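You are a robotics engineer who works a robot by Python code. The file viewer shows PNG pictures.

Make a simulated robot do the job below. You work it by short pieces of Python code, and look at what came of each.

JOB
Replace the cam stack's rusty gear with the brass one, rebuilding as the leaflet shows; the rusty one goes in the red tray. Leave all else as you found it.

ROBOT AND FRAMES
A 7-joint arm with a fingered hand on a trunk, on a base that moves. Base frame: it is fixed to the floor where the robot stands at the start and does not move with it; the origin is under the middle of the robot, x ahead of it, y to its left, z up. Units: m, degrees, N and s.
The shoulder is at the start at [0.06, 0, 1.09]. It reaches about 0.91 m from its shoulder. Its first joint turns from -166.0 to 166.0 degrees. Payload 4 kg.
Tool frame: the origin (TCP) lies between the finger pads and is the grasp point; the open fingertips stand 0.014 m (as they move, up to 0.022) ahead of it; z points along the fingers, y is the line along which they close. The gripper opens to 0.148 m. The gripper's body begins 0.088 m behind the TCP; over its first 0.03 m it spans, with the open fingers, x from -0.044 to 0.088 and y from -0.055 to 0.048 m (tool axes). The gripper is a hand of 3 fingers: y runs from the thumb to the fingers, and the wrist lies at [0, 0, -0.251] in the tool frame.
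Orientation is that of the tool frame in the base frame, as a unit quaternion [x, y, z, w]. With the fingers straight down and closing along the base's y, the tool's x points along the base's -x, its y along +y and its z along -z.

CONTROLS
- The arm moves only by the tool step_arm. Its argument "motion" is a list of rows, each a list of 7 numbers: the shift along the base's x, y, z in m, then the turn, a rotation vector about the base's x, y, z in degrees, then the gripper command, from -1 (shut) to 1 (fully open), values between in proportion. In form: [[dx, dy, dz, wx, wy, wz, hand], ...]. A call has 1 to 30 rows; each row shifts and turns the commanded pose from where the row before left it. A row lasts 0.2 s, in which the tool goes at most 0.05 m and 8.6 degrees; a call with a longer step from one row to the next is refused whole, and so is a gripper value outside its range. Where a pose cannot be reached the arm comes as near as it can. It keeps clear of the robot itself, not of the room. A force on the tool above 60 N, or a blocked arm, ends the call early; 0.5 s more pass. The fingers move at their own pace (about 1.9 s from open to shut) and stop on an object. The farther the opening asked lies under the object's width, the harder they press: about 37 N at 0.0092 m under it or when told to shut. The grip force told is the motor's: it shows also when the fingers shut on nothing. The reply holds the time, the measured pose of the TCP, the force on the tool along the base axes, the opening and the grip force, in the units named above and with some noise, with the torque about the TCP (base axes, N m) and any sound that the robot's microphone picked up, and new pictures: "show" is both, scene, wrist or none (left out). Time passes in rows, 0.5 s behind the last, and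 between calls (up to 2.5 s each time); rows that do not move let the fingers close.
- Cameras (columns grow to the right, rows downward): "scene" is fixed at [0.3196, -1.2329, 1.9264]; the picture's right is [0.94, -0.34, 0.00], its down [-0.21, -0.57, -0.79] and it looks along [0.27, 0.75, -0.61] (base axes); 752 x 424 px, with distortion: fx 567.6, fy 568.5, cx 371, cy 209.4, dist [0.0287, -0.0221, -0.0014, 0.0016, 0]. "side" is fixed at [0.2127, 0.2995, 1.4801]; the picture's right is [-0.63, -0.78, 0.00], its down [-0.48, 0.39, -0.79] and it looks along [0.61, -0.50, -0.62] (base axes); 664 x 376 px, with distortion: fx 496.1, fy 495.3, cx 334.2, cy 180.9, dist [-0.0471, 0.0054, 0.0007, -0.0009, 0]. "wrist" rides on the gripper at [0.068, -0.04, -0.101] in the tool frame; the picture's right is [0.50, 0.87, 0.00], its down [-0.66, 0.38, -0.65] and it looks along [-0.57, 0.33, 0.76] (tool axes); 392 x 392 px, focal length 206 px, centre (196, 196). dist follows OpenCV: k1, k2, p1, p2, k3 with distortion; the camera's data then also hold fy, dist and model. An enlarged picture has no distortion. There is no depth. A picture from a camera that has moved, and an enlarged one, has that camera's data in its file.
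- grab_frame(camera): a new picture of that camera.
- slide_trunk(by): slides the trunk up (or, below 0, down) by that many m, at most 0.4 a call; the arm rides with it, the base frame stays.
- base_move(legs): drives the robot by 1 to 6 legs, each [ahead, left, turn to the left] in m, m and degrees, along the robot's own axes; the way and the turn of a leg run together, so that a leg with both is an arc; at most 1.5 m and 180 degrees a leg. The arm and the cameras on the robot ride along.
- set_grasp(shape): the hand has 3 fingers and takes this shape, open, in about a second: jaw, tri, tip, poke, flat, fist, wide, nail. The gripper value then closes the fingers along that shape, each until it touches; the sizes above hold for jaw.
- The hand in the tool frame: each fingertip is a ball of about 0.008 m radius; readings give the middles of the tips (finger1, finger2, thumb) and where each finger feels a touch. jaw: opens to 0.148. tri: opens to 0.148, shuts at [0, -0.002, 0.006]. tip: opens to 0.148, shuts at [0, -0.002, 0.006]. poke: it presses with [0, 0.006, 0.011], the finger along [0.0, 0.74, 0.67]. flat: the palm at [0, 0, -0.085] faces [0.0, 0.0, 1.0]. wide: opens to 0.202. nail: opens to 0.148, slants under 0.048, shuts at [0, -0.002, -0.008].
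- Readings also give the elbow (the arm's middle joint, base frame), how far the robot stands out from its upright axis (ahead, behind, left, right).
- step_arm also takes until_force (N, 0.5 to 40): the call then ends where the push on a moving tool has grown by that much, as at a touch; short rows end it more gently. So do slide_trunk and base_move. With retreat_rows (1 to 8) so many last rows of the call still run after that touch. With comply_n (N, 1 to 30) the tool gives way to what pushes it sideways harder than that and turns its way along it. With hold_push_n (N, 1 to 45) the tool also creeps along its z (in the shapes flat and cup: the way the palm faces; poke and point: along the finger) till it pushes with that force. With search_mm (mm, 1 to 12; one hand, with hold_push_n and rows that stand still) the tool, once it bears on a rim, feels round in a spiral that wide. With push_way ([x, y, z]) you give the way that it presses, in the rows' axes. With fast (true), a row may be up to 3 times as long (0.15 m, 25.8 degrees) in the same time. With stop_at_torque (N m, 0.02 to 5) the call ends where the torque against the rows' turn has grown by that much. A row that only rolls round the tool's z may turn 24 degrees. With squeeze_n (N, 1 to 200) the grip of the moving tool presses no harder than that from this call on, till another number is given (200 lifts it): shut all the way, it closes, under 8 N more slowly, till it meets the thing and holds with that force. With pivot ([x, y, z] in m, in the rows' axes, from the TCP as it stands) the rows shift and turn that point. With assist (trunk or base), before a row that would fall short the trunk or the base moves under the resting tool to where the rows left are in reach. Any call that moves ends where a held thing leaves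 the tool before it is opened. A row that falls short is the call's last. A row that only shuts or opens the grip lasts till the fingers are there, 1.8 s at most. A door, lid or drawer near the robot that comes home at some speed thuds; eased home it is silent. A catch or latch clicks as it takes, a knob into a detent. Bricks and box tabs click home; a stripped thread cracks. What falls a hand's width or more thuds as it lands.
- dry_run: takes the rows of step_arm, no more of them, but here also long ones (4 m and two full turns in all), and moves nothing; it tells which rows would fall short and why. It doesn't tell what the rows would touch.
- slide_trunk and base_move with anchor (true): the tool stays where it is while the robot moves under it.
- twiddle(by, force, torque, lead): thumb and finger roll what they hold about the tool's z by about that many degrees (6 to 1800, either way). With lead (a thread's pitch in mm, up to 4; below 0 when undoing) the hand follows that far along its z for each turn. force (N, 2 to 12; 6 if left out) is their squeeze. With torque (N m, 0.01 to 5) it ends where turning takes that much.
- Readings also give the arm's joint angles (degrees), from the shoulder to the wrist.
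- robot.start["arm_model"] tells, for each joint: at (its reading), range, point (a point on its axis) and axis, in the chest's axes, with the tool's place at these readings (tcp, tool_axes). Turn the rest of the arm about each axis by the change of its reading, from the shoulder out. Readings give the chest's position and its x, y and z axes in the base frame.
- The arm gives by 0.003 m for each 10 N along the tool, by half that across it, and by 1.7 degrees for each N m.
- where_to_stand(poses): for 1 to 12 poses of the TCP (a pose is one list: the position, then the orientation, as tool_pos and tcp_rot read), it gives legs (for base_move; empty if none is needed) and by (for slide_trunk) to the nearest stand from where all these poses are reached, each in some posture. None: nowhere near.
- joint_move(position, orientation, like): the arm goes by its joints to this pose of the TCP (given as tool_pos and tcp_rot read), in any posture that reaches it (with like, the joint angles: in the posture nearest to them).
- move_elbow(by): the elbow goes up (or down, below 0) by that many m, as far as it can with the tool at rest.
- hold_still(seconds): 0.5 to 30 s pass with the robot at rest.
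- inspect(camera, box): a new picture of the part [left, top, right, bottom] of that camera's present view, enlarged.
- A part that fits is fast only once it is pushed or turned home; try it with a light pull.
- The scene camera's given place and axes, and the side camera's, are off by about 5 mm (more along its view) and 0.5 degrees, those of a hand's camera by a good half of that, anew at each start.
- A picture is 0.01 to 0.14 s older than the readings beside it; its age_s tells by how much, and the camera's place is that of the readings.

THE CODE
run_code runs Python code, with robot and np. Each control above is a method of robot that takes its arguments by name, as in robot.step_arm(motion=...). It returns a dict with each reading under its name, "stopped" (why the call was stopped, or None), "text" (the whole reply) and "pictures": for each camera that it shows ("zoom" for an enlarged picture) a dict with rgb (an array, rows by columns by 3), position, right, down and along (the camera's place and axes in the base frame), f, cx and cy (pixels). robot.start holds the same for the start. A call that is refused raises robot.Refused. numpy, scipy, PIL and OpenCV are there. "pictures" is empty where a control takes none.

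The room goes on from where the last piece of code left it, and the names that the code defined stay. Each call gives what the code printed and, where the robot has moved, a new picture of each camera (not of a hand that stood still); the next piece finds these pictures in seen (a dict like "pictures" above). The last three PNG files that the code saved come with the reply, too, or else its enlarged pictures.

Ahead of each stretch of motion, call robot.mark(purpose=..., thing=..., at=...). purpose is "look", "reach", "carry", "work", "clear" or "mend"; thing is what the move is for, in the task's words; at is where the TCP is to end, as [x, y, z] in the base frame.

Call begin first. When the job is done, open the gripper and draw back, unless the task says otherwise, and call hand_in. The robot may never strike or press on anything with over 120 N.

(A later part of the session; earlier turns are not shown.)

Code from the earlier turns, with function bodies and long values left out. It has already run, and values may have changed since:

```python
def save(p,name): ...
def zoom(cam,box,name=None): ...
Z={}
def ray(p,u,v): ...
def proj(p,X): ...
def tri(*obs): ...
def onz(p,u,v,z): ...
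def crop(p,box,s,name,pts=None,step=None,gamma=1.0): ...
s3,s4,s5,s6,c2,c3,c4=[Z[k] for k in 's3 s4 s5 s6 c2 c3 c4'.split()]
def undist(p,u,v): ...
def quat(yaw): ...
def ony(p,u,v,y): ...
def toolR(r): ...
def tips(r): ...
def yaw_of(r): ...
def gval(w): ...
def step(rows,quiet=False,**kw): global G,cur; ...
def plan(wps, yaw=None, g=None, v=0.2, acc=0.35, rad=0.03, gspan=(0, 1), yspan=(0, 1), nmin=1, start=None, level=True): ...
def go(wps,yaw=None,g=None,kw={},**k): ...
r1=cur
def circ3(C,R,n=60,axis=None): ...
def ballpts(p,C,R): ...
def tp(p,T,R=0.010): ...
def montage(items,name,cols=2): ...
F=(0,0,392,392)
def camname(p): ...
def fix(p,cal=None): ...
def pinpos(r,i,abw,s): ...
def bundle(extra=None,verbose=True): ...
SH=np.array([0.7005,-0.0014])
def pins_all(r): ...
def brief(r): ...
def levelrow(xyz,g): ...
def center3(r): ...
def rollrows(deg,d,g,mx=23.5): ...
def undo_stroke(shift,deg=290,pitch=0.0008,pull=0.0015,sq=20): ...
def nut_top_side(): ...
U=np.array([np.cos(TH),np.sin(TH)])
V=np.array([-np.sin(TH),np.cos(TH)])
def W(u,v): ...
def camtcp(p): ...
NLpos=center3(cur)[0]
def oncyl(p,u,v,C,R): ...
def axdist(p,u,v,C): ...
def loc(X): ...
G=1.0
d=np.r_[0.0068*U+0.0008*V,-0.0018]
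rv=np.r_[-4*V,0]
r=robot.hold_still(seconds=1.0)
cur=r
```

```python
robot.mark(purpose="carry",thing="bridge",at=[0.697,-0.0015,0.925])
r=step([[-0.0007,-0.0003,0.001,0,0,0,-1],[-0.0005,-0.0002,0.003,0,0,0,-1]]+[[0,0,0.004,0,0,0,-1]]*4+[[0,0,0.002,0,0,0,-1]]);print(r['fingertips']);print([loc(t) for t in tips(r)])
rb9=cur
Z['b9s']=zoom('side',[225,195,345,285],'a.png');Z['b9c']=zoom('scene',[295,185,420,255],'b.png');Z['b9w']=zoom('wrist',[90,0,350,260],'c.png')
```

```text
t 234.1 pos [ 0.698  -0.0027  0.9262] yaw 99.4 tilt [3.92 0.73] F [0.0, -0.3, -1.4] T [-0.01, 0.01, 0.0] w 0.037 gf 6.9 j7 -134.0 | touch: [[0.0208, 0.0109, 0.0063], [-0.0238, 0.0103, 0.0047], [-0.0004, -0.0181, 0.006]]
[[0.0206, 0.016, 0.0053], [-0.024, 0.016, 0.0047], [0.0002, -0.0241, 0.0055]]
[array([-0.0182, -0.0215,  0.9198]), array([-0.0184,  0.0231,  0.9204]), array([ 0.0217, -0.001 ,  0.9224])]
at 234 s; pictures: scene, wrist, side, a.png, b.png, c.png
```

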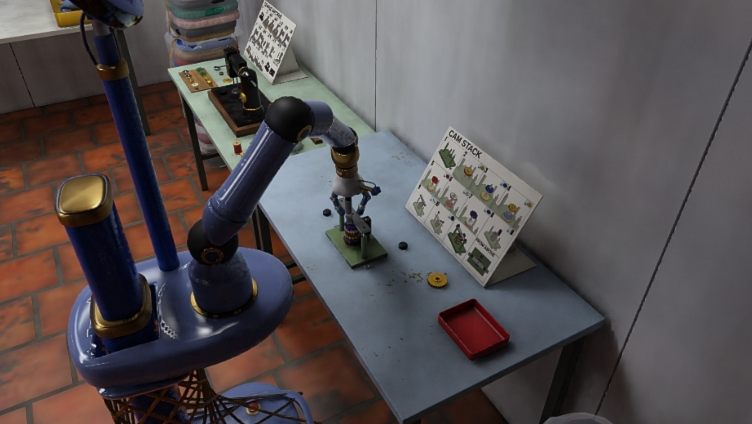

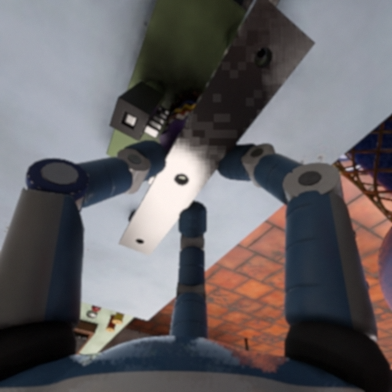

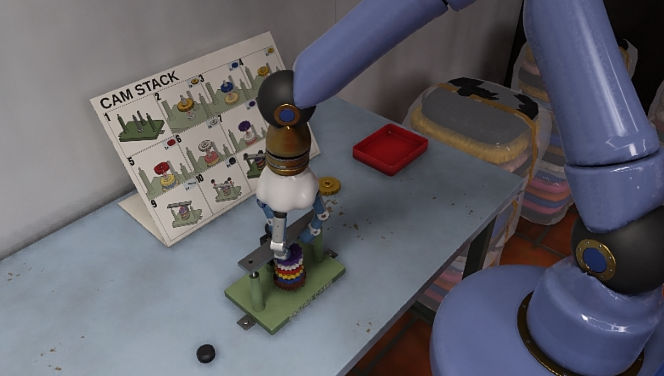

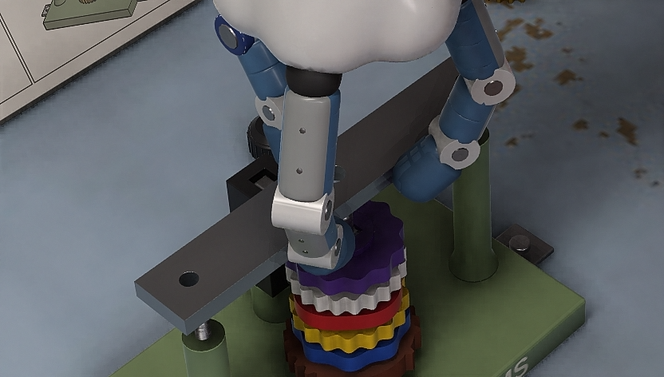

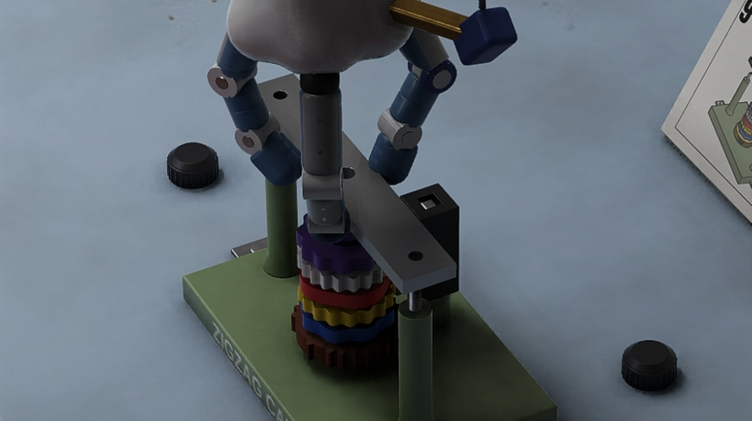

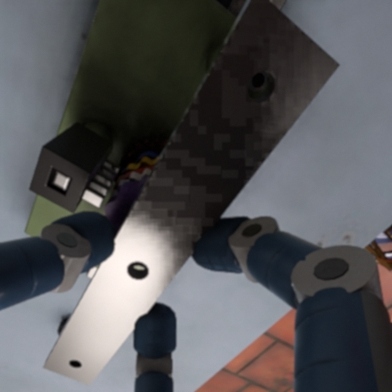

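```python
pa=fix(zoom('side',[155,314,265,376]));pb=fix(Z['b9c'])
montage([(pa,(240,180,380,310),5,dict(gamma=.5)),(pb,(140,120,240,210),7,dict(gamma=.5))],'a.png')
s4f=fix(s4);c2f=fix(c2)
print('plate corners',loc(tri((s4f,314,333),(c2f,153,66))[0]),loc(onz(c2f,527,197,0.815)),loc(onz(s4f,28,95,0.815)),loc(onz(c2f,312,274,0.815)))
print('nutL',loc(onz(pb,192,153,0.8148)),loc(np.r_[NLpos,0]))
```

```text
plate corners [-0.0494  0.0885  0.8143] [ 0.0682 -0.0896  0.815 ] [0.0678 0.0895 0.815 ] [-0.0486 -0.0881  0.815 ]
nutL [-0.0014  0.1792  0.8148] [-0.0004  0.1832  0.    ]
at 234 s; pictures: a.png
```

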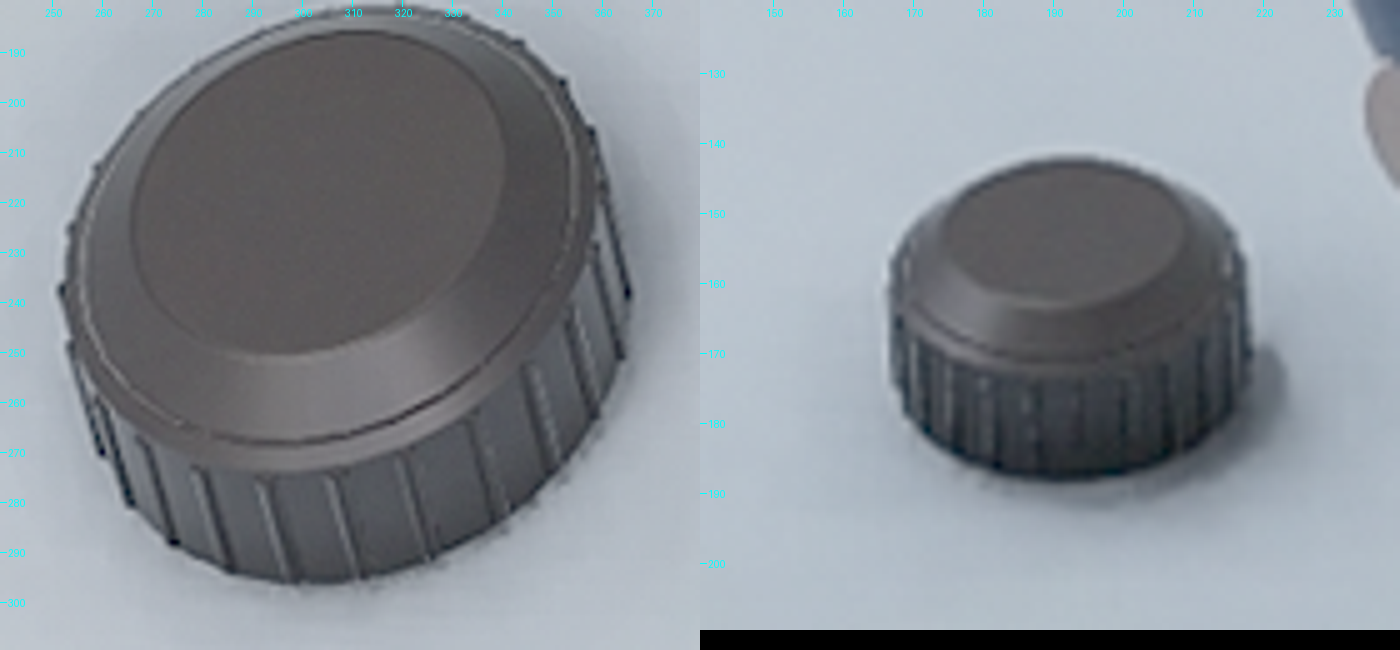

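```python
X,e=tri((pa,303,217.5),(pb,191.7,152.7));print(X,loc(X),e);NLv=X
nl=loc(X)[:2];ang=np.radians(20.3);a=np.array([-np.sin(ang),-np.cos(ang)]);td=np.array([np.cos(ang),-np.sin(ang)])
BC=nl+0.053*a;BT=W(*(BC-0.0044*td));print(BC,BT)
robot.mark(purpose="carry",thing="bridge",at=[*BT,0.8245])
p0=np.array(cur['tool_pos'])
rows=plan([[p0[0],p0[1],0.955],[*BT,0.955],[*BT,0.845]],None,None,rad=0.03,v=0.12,acc=0.2)
n=len(rows);sm=lambda t:(lambda t:t*t*(3-2*t))(np.clip(t,0,1))
yy=sm((np.linspace(0,1,n+1)-0.2)/0.4)
for i in range(n): rows[i][5]=-20.3*(yy[i+1]-yy[i])
r=step(rows);print(r['fingertips'])
Z['b10s']=zoom('side',[160,260,330,376],'a.png');Z['b10c']=zoom('scene',[280,170,405,240],'b.png');Z['b10w']=zoom('wrist',[90,0,350,260],'c.png')
```

```text
[0.671  0.1775 0.8134] [-0.0006  0.1813  0.8134] [0.0002, 0.0002]
[-0.0189  0.1316] [0.6564 0.1263]
t 237.6 pos [0.6548 0.1276 0.8441] yaw 79.0 tilt [ 4.19 -0.4 ] F [-0.8, -0.2, -0.7] T [0.0, -0.02, -0.03] w 0.0372 gf 7.2 j7 -92.5 | touch: [[0.0195, 0.0093, 0.0049], [-0.0234, 0.0108, 0.0051], [0.0004, -0.0193, 0.0059]]
[[0.0198, 0.0153, 0.0052], [-0.024, 0.016, 0.0047], [0.0002, -0.0241, 0.0055]]
at 238 s; pictures: scene, wrist, side, a.png, b.png, c.png
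```

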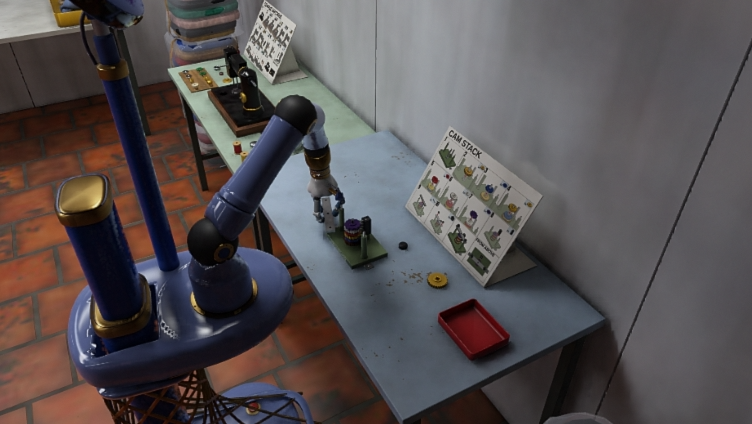

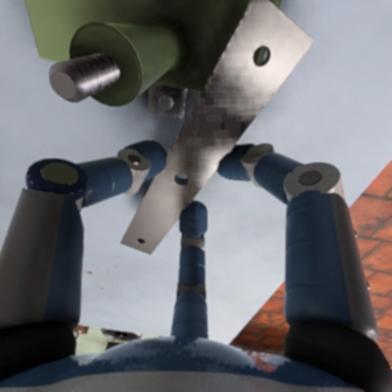

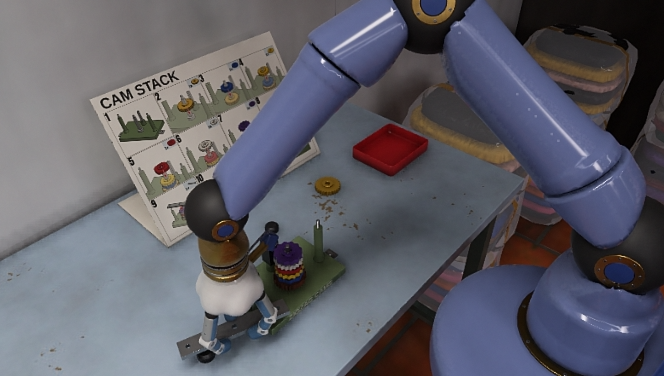

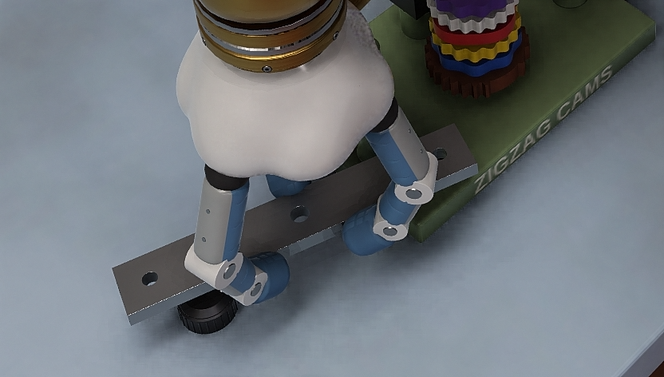

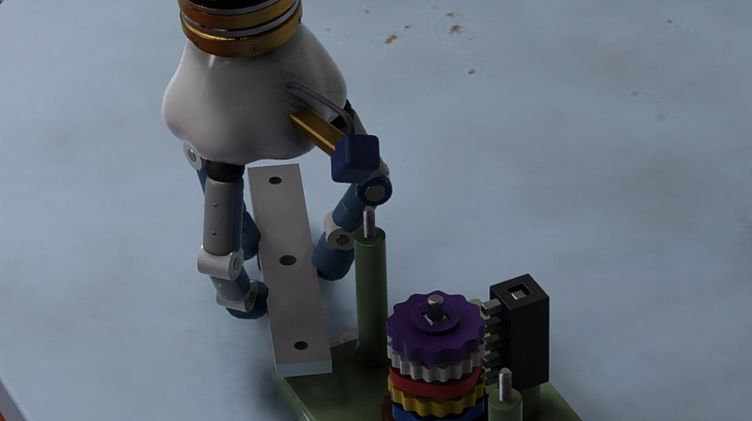

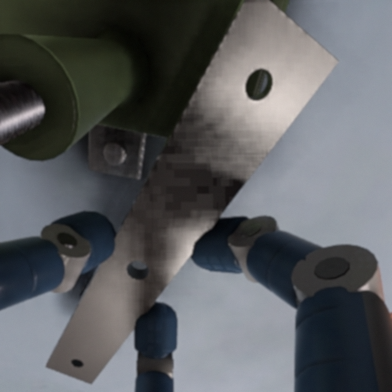

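```python
ps,pc=fix(Z['b10s']),fix(Z['b10c'])
for o in ([(ps,149.5,278.5),(pc,275.5,180)],[(ps,298.5,213.5),(pc,288,260)],[(ps,439,153),(pc,301.5,345)]):
    X,e=tri(*o);print(loc(X),e)
print(loc(fix(seen['wrist'])['position']))
Z['t1']=zoom('side',[220,200,330,262],'a.png')
Z['t2']=zoom('side',[235,225,345,287],'b.png');Z['t2c']=zoom('scene',[300,195,425,265],'c.png')
```

```text
[0.0066 0.2016 0.8394] [0.0001, 0.0001]
[-0.0176  0.134   0.8406] [0.0003, 0.0003]
[-0.0423  0.066   0.8421] [0.0002, 0.0002]
[-0.0225  0.0634  0.9436]
at 238 s; pictures: a.png, b.png, c.png
```

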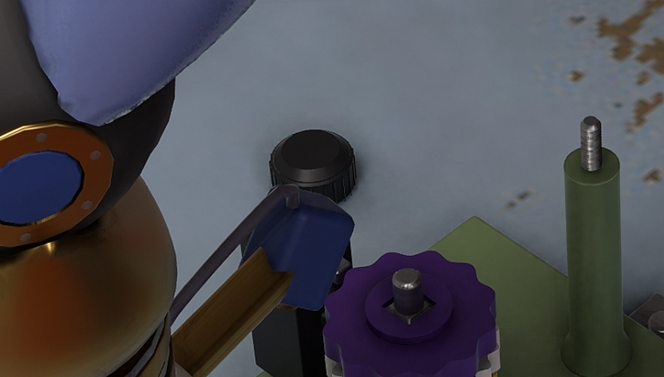

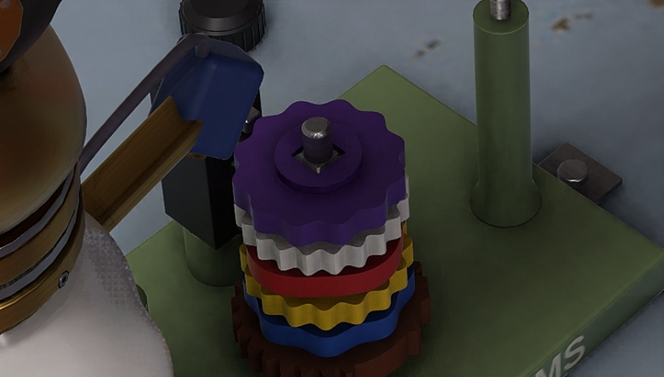

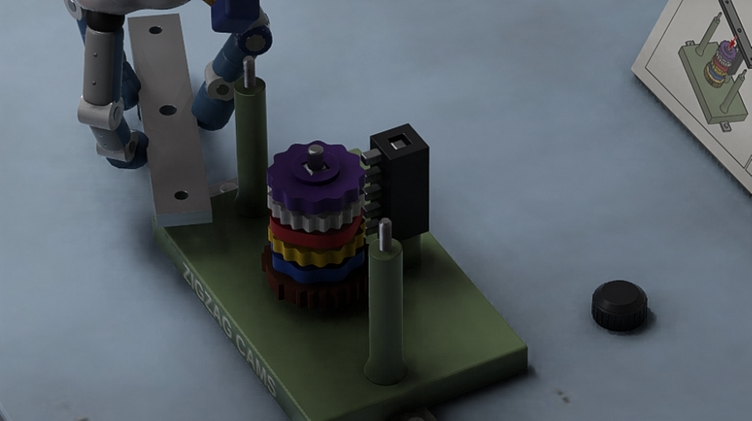

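```python
r=step([[0,0,-0.005,0,0,0,-1]]*3+[[0,0,-0.003,0,0,0,-1]]*3,until_force=2.5);print(r['fingertips'])
rb11=cur
Z['b11s']=zoom('side',[160,280,330,376],'a.png');Z['b11c']=zoom('scene',[280,180,405,250],'b.png')
```

```text
t 239.4 pos [0.6547 0.128  0.8255] yaw 79.0 tilt [ 4.26 -0.49] F [-0.4, -0.3, -0.9] T [0.0, -0.01, 0.01] w 0.0374 gf 7.1 j7 -91.1 STOP stopped in row 6: the force on the tool changed by as much as was asked; the commanded pose now lies on the row's line, as far along as the tool got | touch: [[0.0193, 0.0103, 0.0046], [-0.0242, 0.0105, 0.0051], [-0.0002, -0.0182, 0.0062]]
[[0.019, 0.0148, 0.0036], [-0.024, 0.016, 0.0047], [0.0002, -0.0241, 0.0055]]
at 239 s; pictures: scene, wrist, side, a.png, b.png
```

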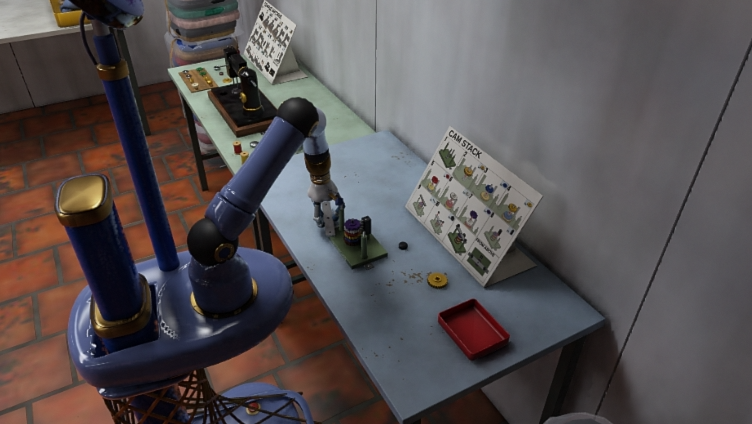

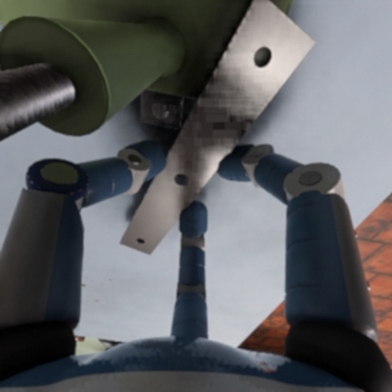

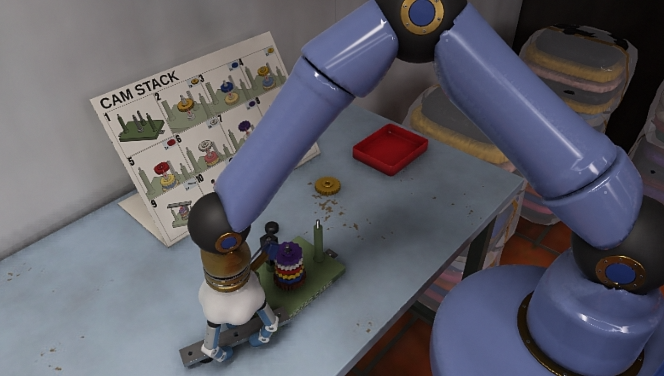

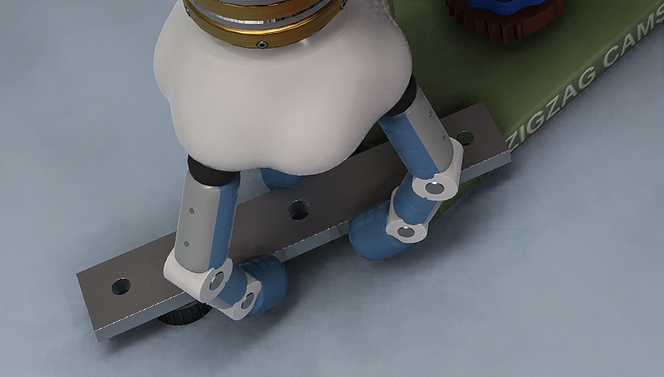

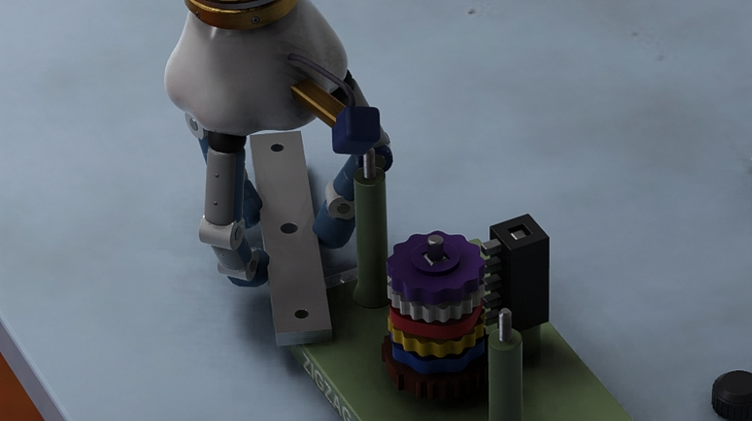

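```python
robot.mark(purpose="clear",thing="bridge",at=[*BT,0.93])
r=step([[0,0,0,0,0,0,gval(0.070)]]);rb12=cur
Z['b12s']=zoom('side',[160,280,330,376]);Z['b12c']=zoom('scene',[280,180,405,250])
FO=W(0.0457,0.0003);FG=W(0.0457-0.0044,0.0003)+[-0.0003,0.0007]
robot.mark(purpose="reach",thing="follower",at=[*FG,0.8858])
p0=np.array(cur['tool_pos'])
r=go([[p0[0],p0[1],0.945],[*FG,0.945]],99.2,rad=0.025,yspan=(0.5,1))
r=robot.set_grasp(shape='tri');cur=r;G=1.0
r=go([[*FG,0.925]],99.2,gval(0.040),nmin=8,gspan=(0,0.01));print(r['fingertips'])
Z['f0s']=zoom('side',[215,195,325,257],'a.png');Z['f0c']=zoom('scene',[305,180,430,250],'b.png');Z['f0w']=zoom('wrist',[131,88,251,208],'c.png');rf0=cur
```

```text
t 240.3 pos [0.6553 0.1267 0.8254] yaw 79.0 tilt [ 4.26 -0.49] F [-0.01, -0.04, 0.11] T [0.01, 0.01, 0.01] w 0.0698 gf 0.1 j7 -91.1
t 243.0 pos [0.7419 0.0067 0.9448] yaw 98.9 tilt [-0.09  0.07] F [0.0, -0.2, -0.2] T [0.0, 0.01, 0.01] w 0.0698 gf 0.0 j7 -139.7
t 247.9 pos [0.7405 0.0075 0.9247] yaw 99.4 tilt [-0.24 -0.1 ] F [0.5, 1.0, -0.3] T [-0.03, -0.01, -0.03] w 0.0414 gf 0.0 j7 -138.7
[[0.0243, 0.0144, 0.0061], [-0.0242, 0.0142, 0.0064], [0.0001, -0.0282, 0.0056]]
at 248 s; pictures: scene, wrist, side, a.png, b.png, c.png
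```

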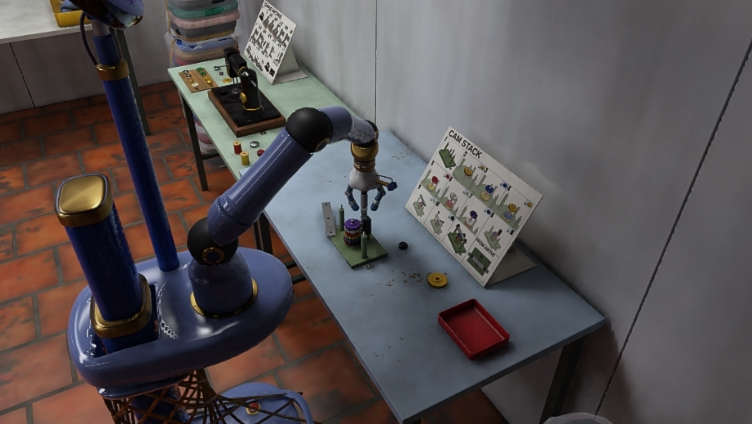

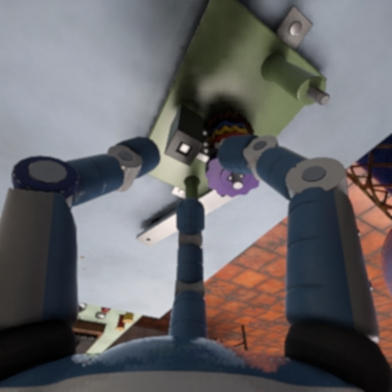

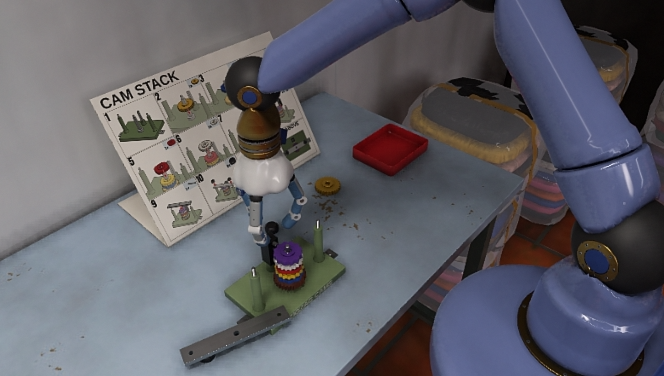

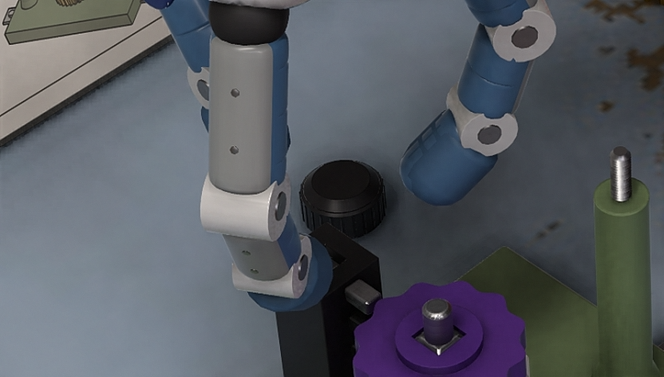

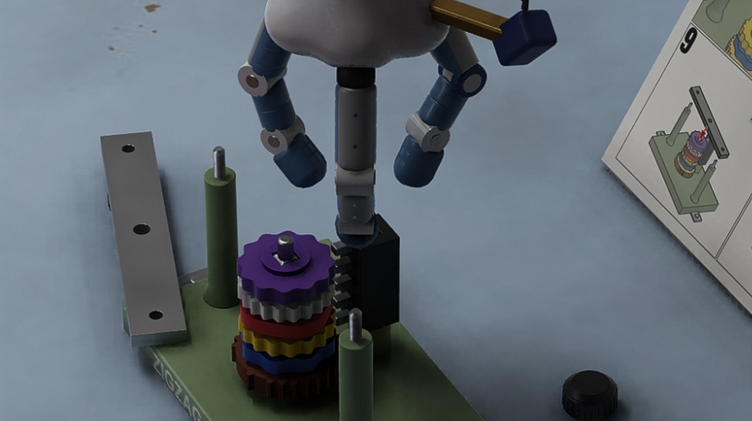

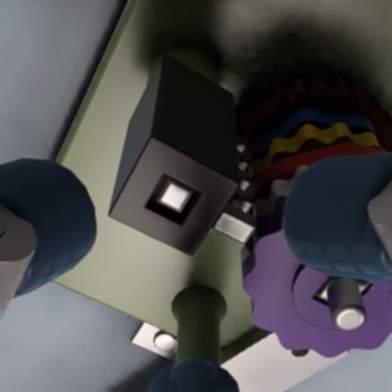

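```python
def axes(p): return np.array([p['right'],p['down'],p['along']],float).T
_p=fix(Z['h1w']);_R=toolR(r1)
CAMT=_R.T@(_p['position']-np.array(r1['tool_pos']));RC=_R.T@axes(_p);print(CAMT,RC)
def locate(obs):
    # obs: (picture,u,v,X) of fixed points; returns corrected offset of the camera and the true TCP
    A=np.zeros((3,3));b=np.zeros(3)
    for p,u,v,X in obs:
        pf=fix(p);o,d=ray(pf,u,v);M=np.eye(3)-np.outer(d,d);A+=M;b+=M@np.array(X)
    C=np.linalg.solve(A,b);R=axes(pf)@RC.T
    err=[np.linalg.norm(np.cross(ray(fix(p),u,v)[1],np.array(X)-C)) for p,u,v,X in obs]
    return C-R@CAMT,C-pf['position'],np.round(err,4)
def L3(u,v,z): return np.r_[W(u,v),z]
SHT=np.r_[SH,0.9025]
f0=Z['f0w']
t,dc,e=locate([(f0,349,318.5,SHT),(f0,153,138,L3(0.0564,-0.0102,0.889)),(f0,238.5,183,L3(0.035,-0.0103,0.889)),(f0,190.5,255,L3(0.0351,0.0109,0.889)),(f0,108,215,L3(0.0563,0.0109,0.889))])
print(t,loc(t),dc,e,cur['tool_pos'])
```

```text
[ 0.0656 -0.0341 -0.0991] [[ 0.4993 -0.6573 -0.5646]
 [ 0.8664  0.3787  0.3254]
 [-0.0001 -0.6516  0.7586]]
[0.7397 0.005  0.9245] [0.0397 0.     0.9245] [-0.0005 -0.0031 -0.0004] [0.0002 0.0005 0.0002 0.0003 0.0002] [0.7405, 0.0075, 0.9247]
at 248 s; pictures: none, as the robot has not moved
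```

```python
def move_rel(d,g=None,n=None,rv=(0,0,0),gspan=(0,1),**kw):
    d=np.array(d,float);L=np.linalg.norm(d)
    if n is None: n=int(max(2,np.ceil(np.sqrt(6*L/0.3)/0.2)))
    sm=lambda t:t*t*(3-2*t)
    tt=np.linspace(0,1,n+1);s_=sm(tt)
    gg=np.full(n+1,G) if g is None else G+(g-G)*np.clip((tt-gspan[0])/(gspan[1]-gspan[0]),0,1)
    return step([[*(d*(s_[i+1]-s_[i])),*(np.array(rv)*(s_[i+1]-s_[i])),gg[i+1]] for i in range(n)],**kw)
r=move_rel(L3(0.0413,0.0003,0.886)-t)
r=step([[0,0,0,0,0,0,-1]],squeeze_n=12);print(r['fingertips'])
rf1=cur
Z['f1s']=zoom('side',[215,205,325,267],'a.png');Z['f1c']=zoom('scene',[305,190,430,260],'b.png');Z['f1w']=zoom('wrist',[131,118,251,238],'c.png')
```

```text
t 249.3 pos [0.7415 0.007  0.887 ] yaw 99.4 tilt [-0.31 -0.19] F [-0.2, -0.8, -1.4] T [0.0, 0.03, 0.02] w 0.0414 gf 0.1 j7 -136.7
t 251.0 pos [0.7417 0.0071 0.887 ] yaw 99.4 tilt [-0.24 -0.1 ] F [0.46, 0.02, 0.0] T [0.01, -0.03, -0.02] w 0.0247 gf 11.8 j7 -136.7 | touch: [[0.0105, 0.0079, 0.0052], [-0.0115, 0.0079, 0.0055], [0.0, -0.0139, 0.0048]]
[[0.0158, 0.0088, 0.0052], [-0.0162, 0.0088, 0.0054], [0.0007, -0.0197, 0.0054]]
at 251 s; pictures: scene, wrist, side, a.png, b.png, c.png
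```

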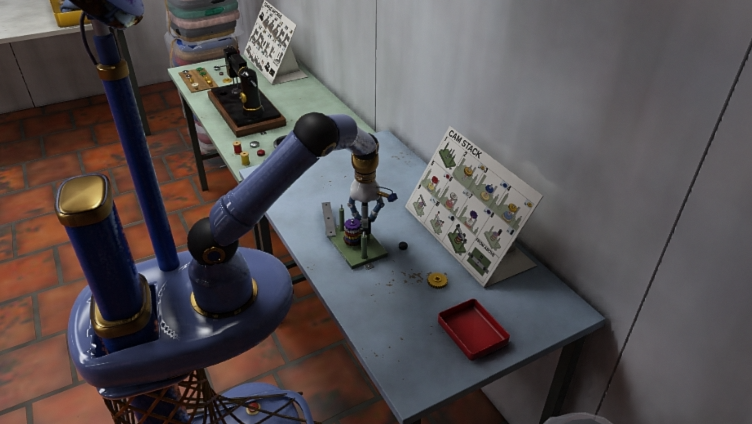

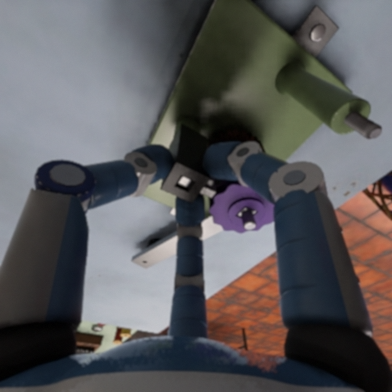

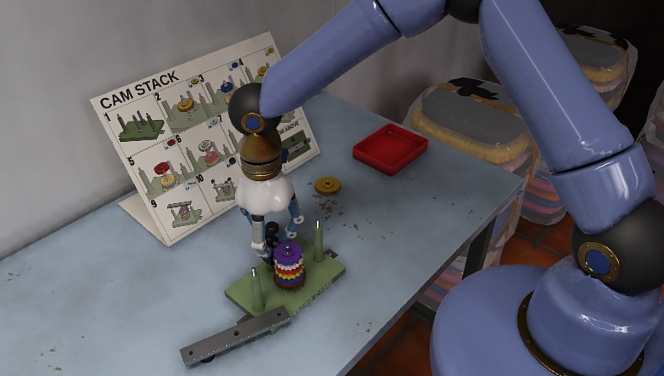

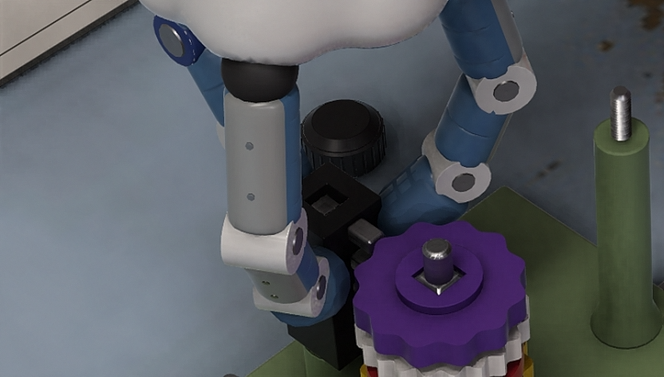

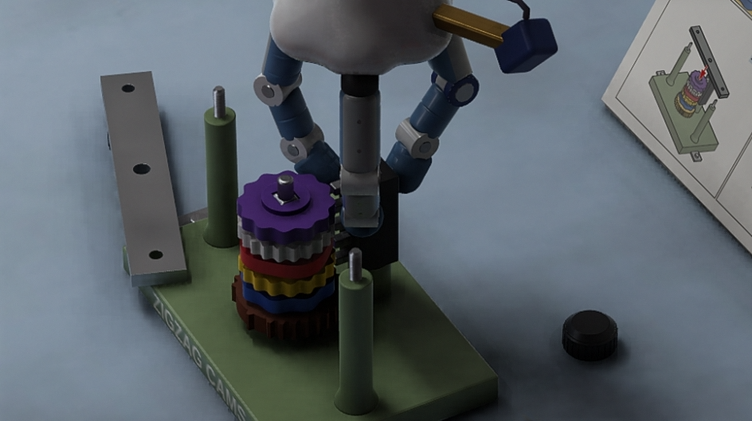

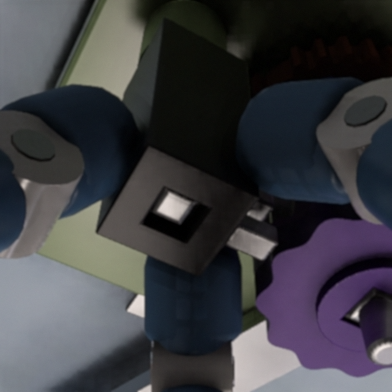

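```python
FP=W(0.128,0.045)
robot.mark(purpose="carry",thing="follower",at=[*FP,0.852])
r=step([[0,0,0.003,0,0,0,-1]]+[[0,0,0.005,0,0,0,-1]]*12,until_force=6);print(r['fingertips']);rf2=cur
Z['f2s']=zoom('side',[215,185,335,265],'a.png');Z['f2c']=zoom('scene',[305,185,430,255],'b.png');Z['f2w']=zoom('wrist',[131,98,251,218],'c.png')
```

```text
t 254.0 pos [0.7403 0.0071 0.9494] yaw 99.4 tilt [-0.16 -0.01] F [-0.1, 0.1, -0.4] T [-0.02, -0.03, -0.03] w 0.0243 gf 11.8 j7 -140.2 | touch: [[0.0109, 0.0079, 0.0051], [-0.0112, 0.008, 0.0057], [0.0006, -0.0143, 0.0046]]
[[0.0158, 0.0088, 0.0052], [-0.0162, 0.0088, 0.0054], [-0.0004, -0.019, 0.005]]
at 254 s; pictures: scene, wrist, side, a.png, b.png, c.png
```

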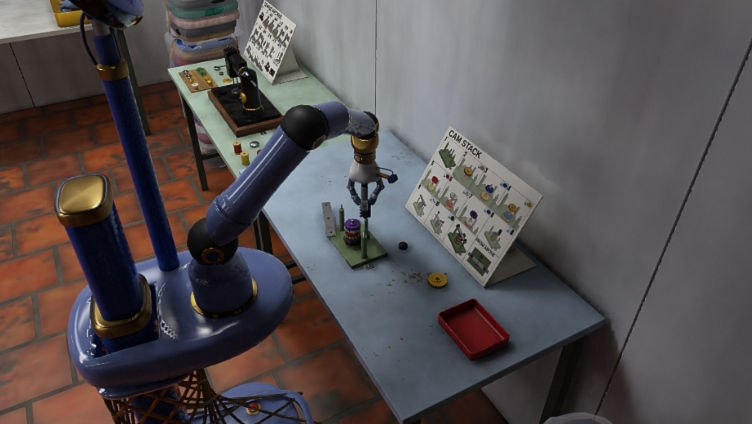

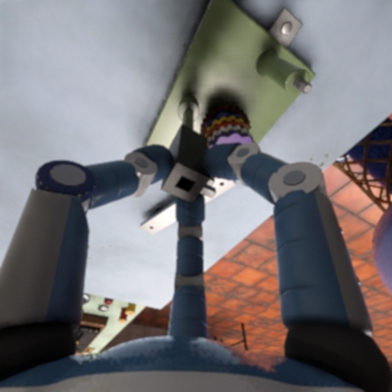

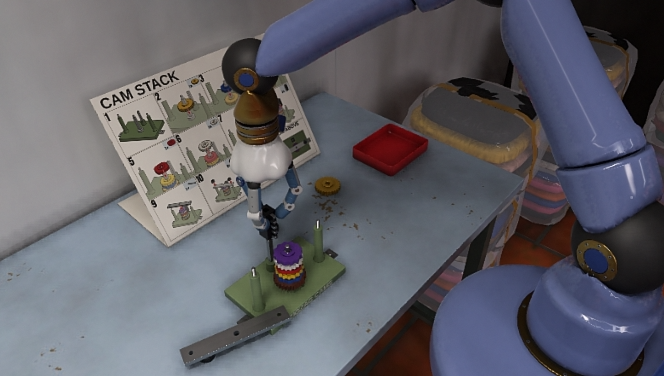

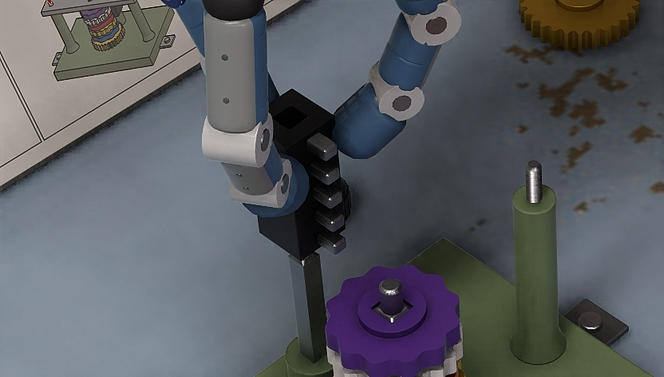

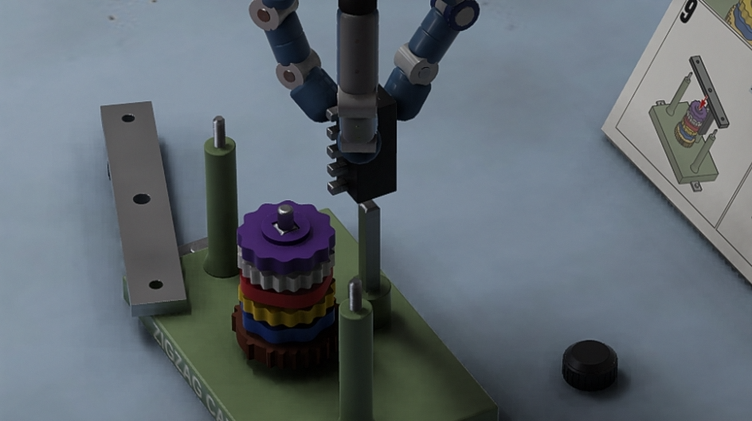

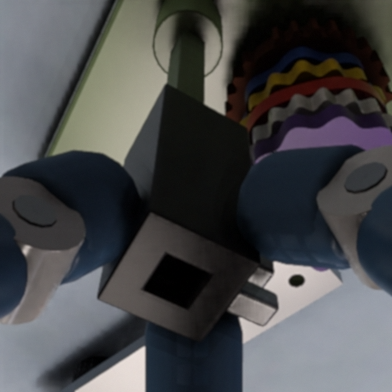

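```python
r=go([[*FP,0.953],[*FP,0.862]],99.2,rad=0.05)
r=step([[0,0,-0.004,0,0,0,-1]]*4,until_force=2.5);print(r['fingertips']);rf3=cur
Z['f3s']=zoom('side',[165,215,275,277],'a.png');Z['f3c']=zoom('scene',[320,185,445,255],'b.png');Z['f3w']=zoom('wrist',[131,98,251,218],'c.png')
```

```text
t 256.2 pos [0.8205 0.0651 0.8622] yaw 99.4 tilt [-0.31 -0.19] F [-0.8, -0.3, 0.1] T [0.03, 0.02, -0.01] w 0.0247 gf 11.6 j7 -140.7 | touch: [[0.0104, 0.0081, 0.0051], [-0.0105, 0.0076, 0.0053], [-0.0002, -0.0138, 0.0055]]
t 257.7 pos [0.8211 0.0642 0.8494] yaw 99.4 tilt [-0.31 -0.19] F [-0.2, 0.8, 0.9] T [-0.02, 0.01, -0.03] w 0.0244 gf 12.7 j7 -140.5 STOP stopped in row 4: the force on the tool changed by as much as was asked; the commanded pose now lies on the row's line, as far along as the tool got | touch: [[0.0104, 0.0076, 0.0049], [-0.0107, 0.0075, 0.0054], [0.0002, -0.0143, 0.0055]]
[[0.0158, 0.0096, 0.0052], [-0.0161, 0.0098, 0.0048], [-0.0004, -0.019, 0.005]]
at 258 s; pictures: scene, wrist, side, a.png, b.png, c.png
```

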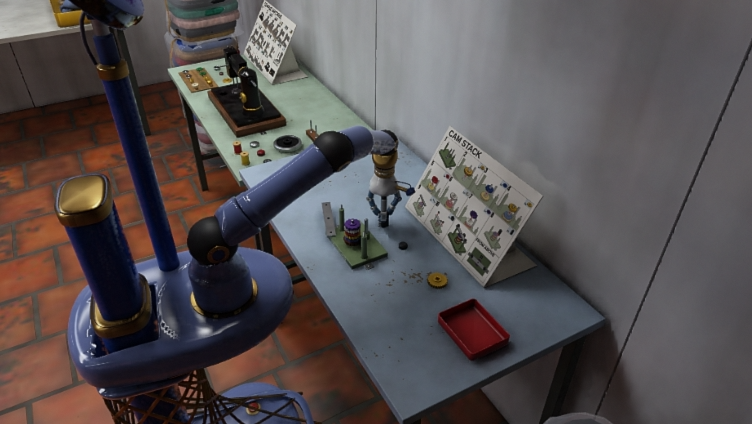

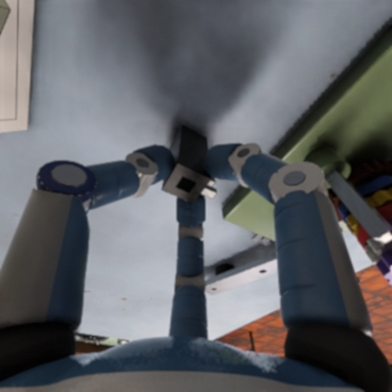

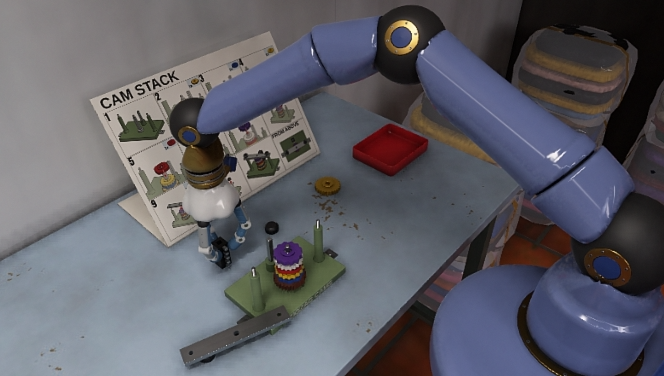

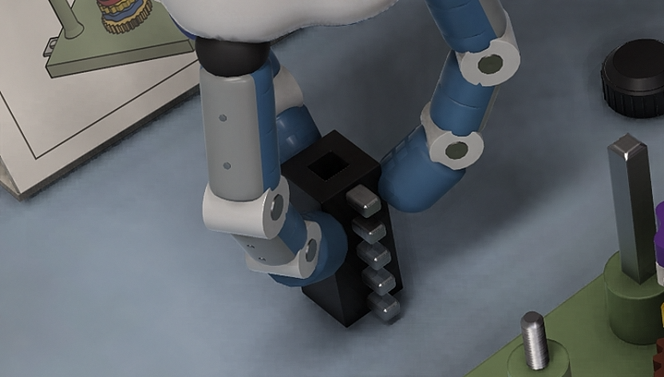

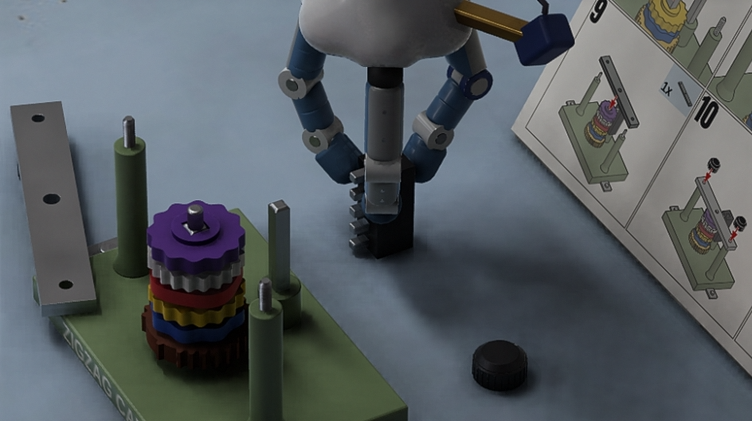

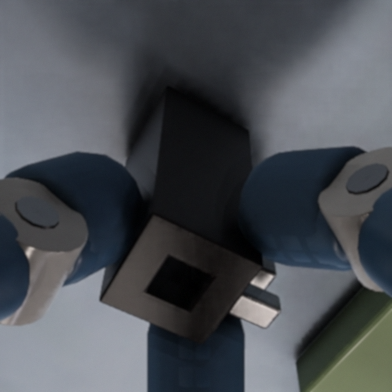

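```python
X,e=tri((fix(Z['f3s']),626,143),(fix(Z['f3c']),279,204.5));print('post top',loc(X),e);POST=X
robot.mark(purpose="clear",thing="follower",at=[*FP,0.94])
r=step([[0,0,0,0,0,0,gval(0.042)]],quiet=True);rf4=cur
BIAS=np.array([-0.0004,0.001])
robot.mark(purpose="reach",thing="purple cam",at=[*SH,0.892])
p0=np.array(cur['tool_pos'])
r=go([[p0[0],p0[1],0.94],[*(SH+BIAS),0.94],[*(SH+BIAS),0.8925]],39.2,gval(0.060),rad=0.03,gspan=(0.25,0.55),yspan=(0.15,0.75));print(r['fingertips'])
def look(tag,box=(121,108,261,248)):
    Z[tag+'s']=zoom('side',[235,215,345,277],'a.png');Z[tag+'c']=zoom('scene',[295,190,420,260],'b.png');Z[tag+'w']=zoom('wrist',list(box));crop(Z[tag+'w'],F,2,'c.png',gamma=.7)
look('p0')
```

```text
post top [0.0462 0.     0.8868] [0.0001, 0.0001]
t 263.3 pos [0.6991 0.0012 0.8911] yaw 39.0 tilt [ 0.29 -0.14] F [0.2, 0.1, 0.2] T [0.0, 0.02, 0.01] w 0.0604 gf 0.0 j7 -82.1
[[0.0329, 0.0191, 0.0062], [-0.0332, 0.0191, 0.0064], [-0.0002, -0.0379, 0.006]]
at 263 s; pictures: scene, wrist, side, a.png, b.png, c.png
```

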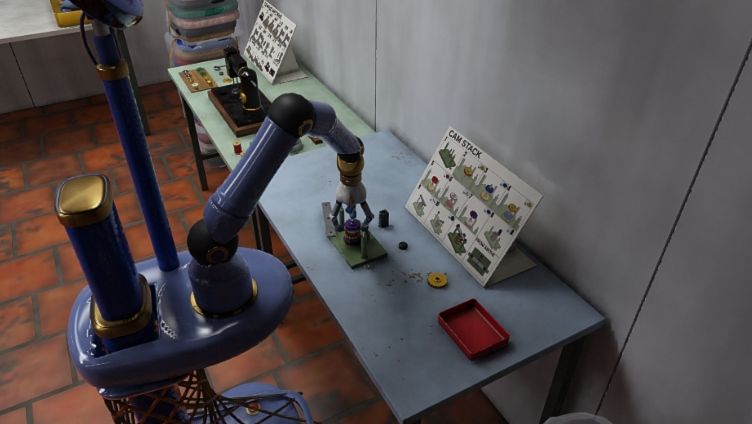

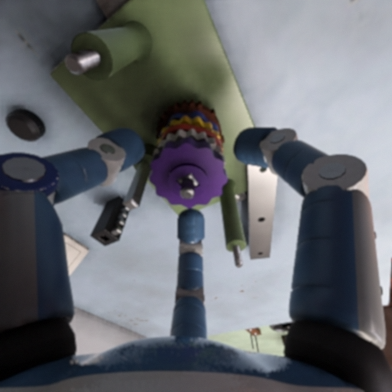

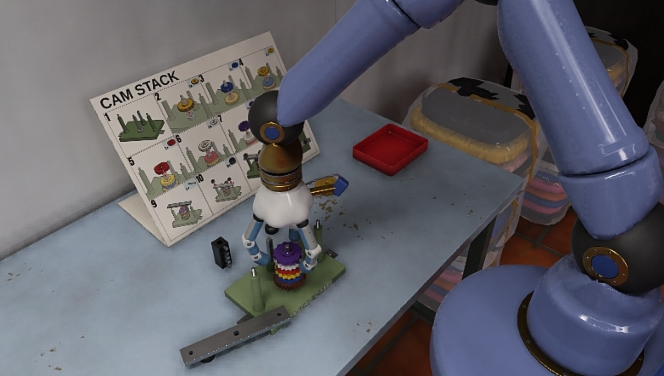

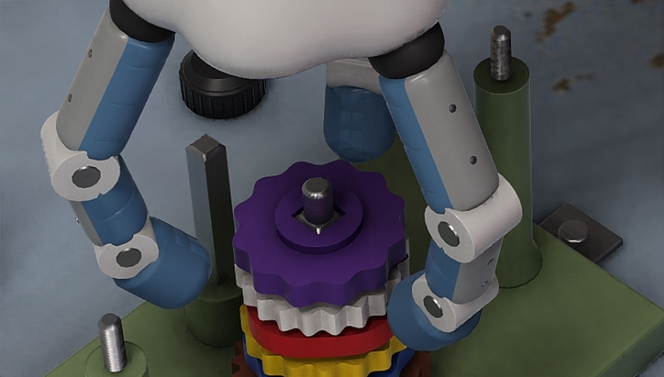

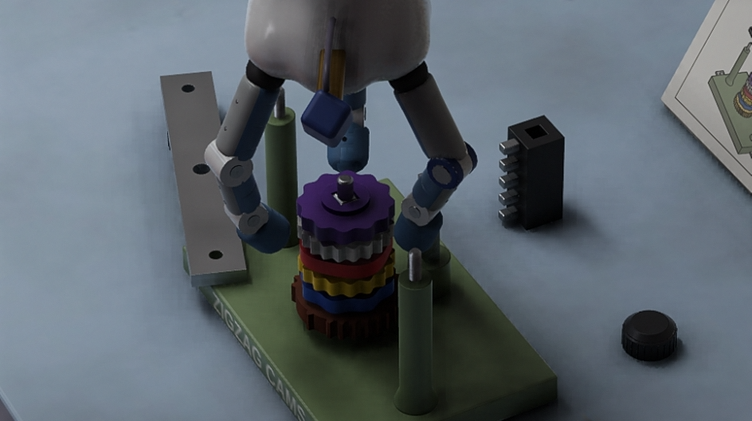

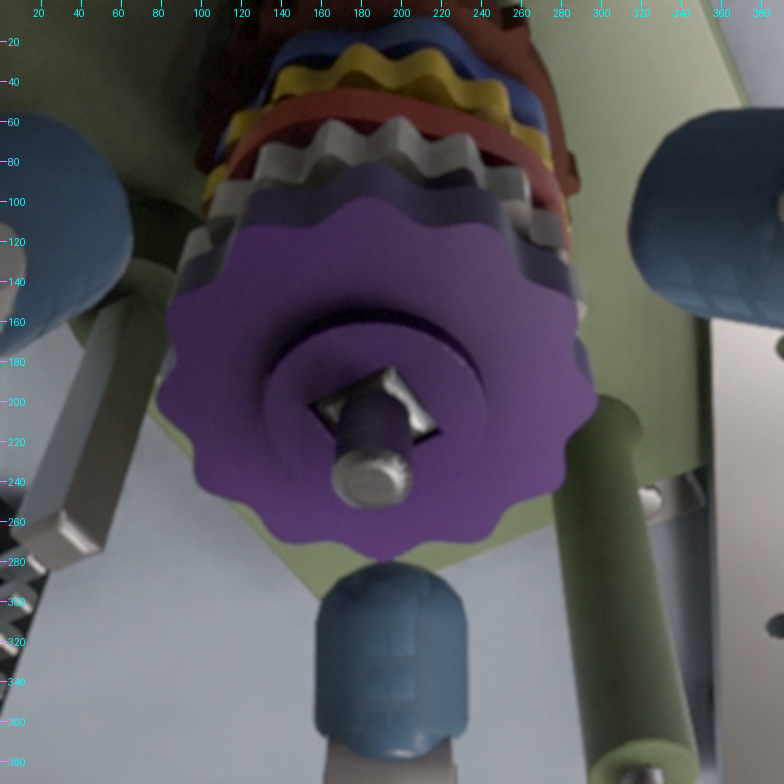

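```python
STR=L3(0,-0.0717,0.9086);STL=L3(0.0003,0.0715,0.9086)
def tool_from_side(tag):
    pass
w=Z['p0w'];t,dc,e=locate([(w,185.5,243.5,SHT),(w,28,270,POST)]);print(loc(t),dc,e,cur['tool_pos'])
w2=zoom('wrist',[50,30,116,96]);w3=zoom('wrist',[205,225,271,291])
montage([(w2,F,2,dict(gamma=.7,pts=proj(fix(w2),STR-dc))),(w3,F,2,dict(gamma=.7,pts=proj(fix(w3),STL-dc)))],'a.png')
```

```text
[-0.0014  0.0008  0.891 ] [-0.0007 -0.0017 -0.0004] [0.0004 0.0004] [0.6991, 0.0012, 0.8911]
at 263 s; pictures: a.png
```

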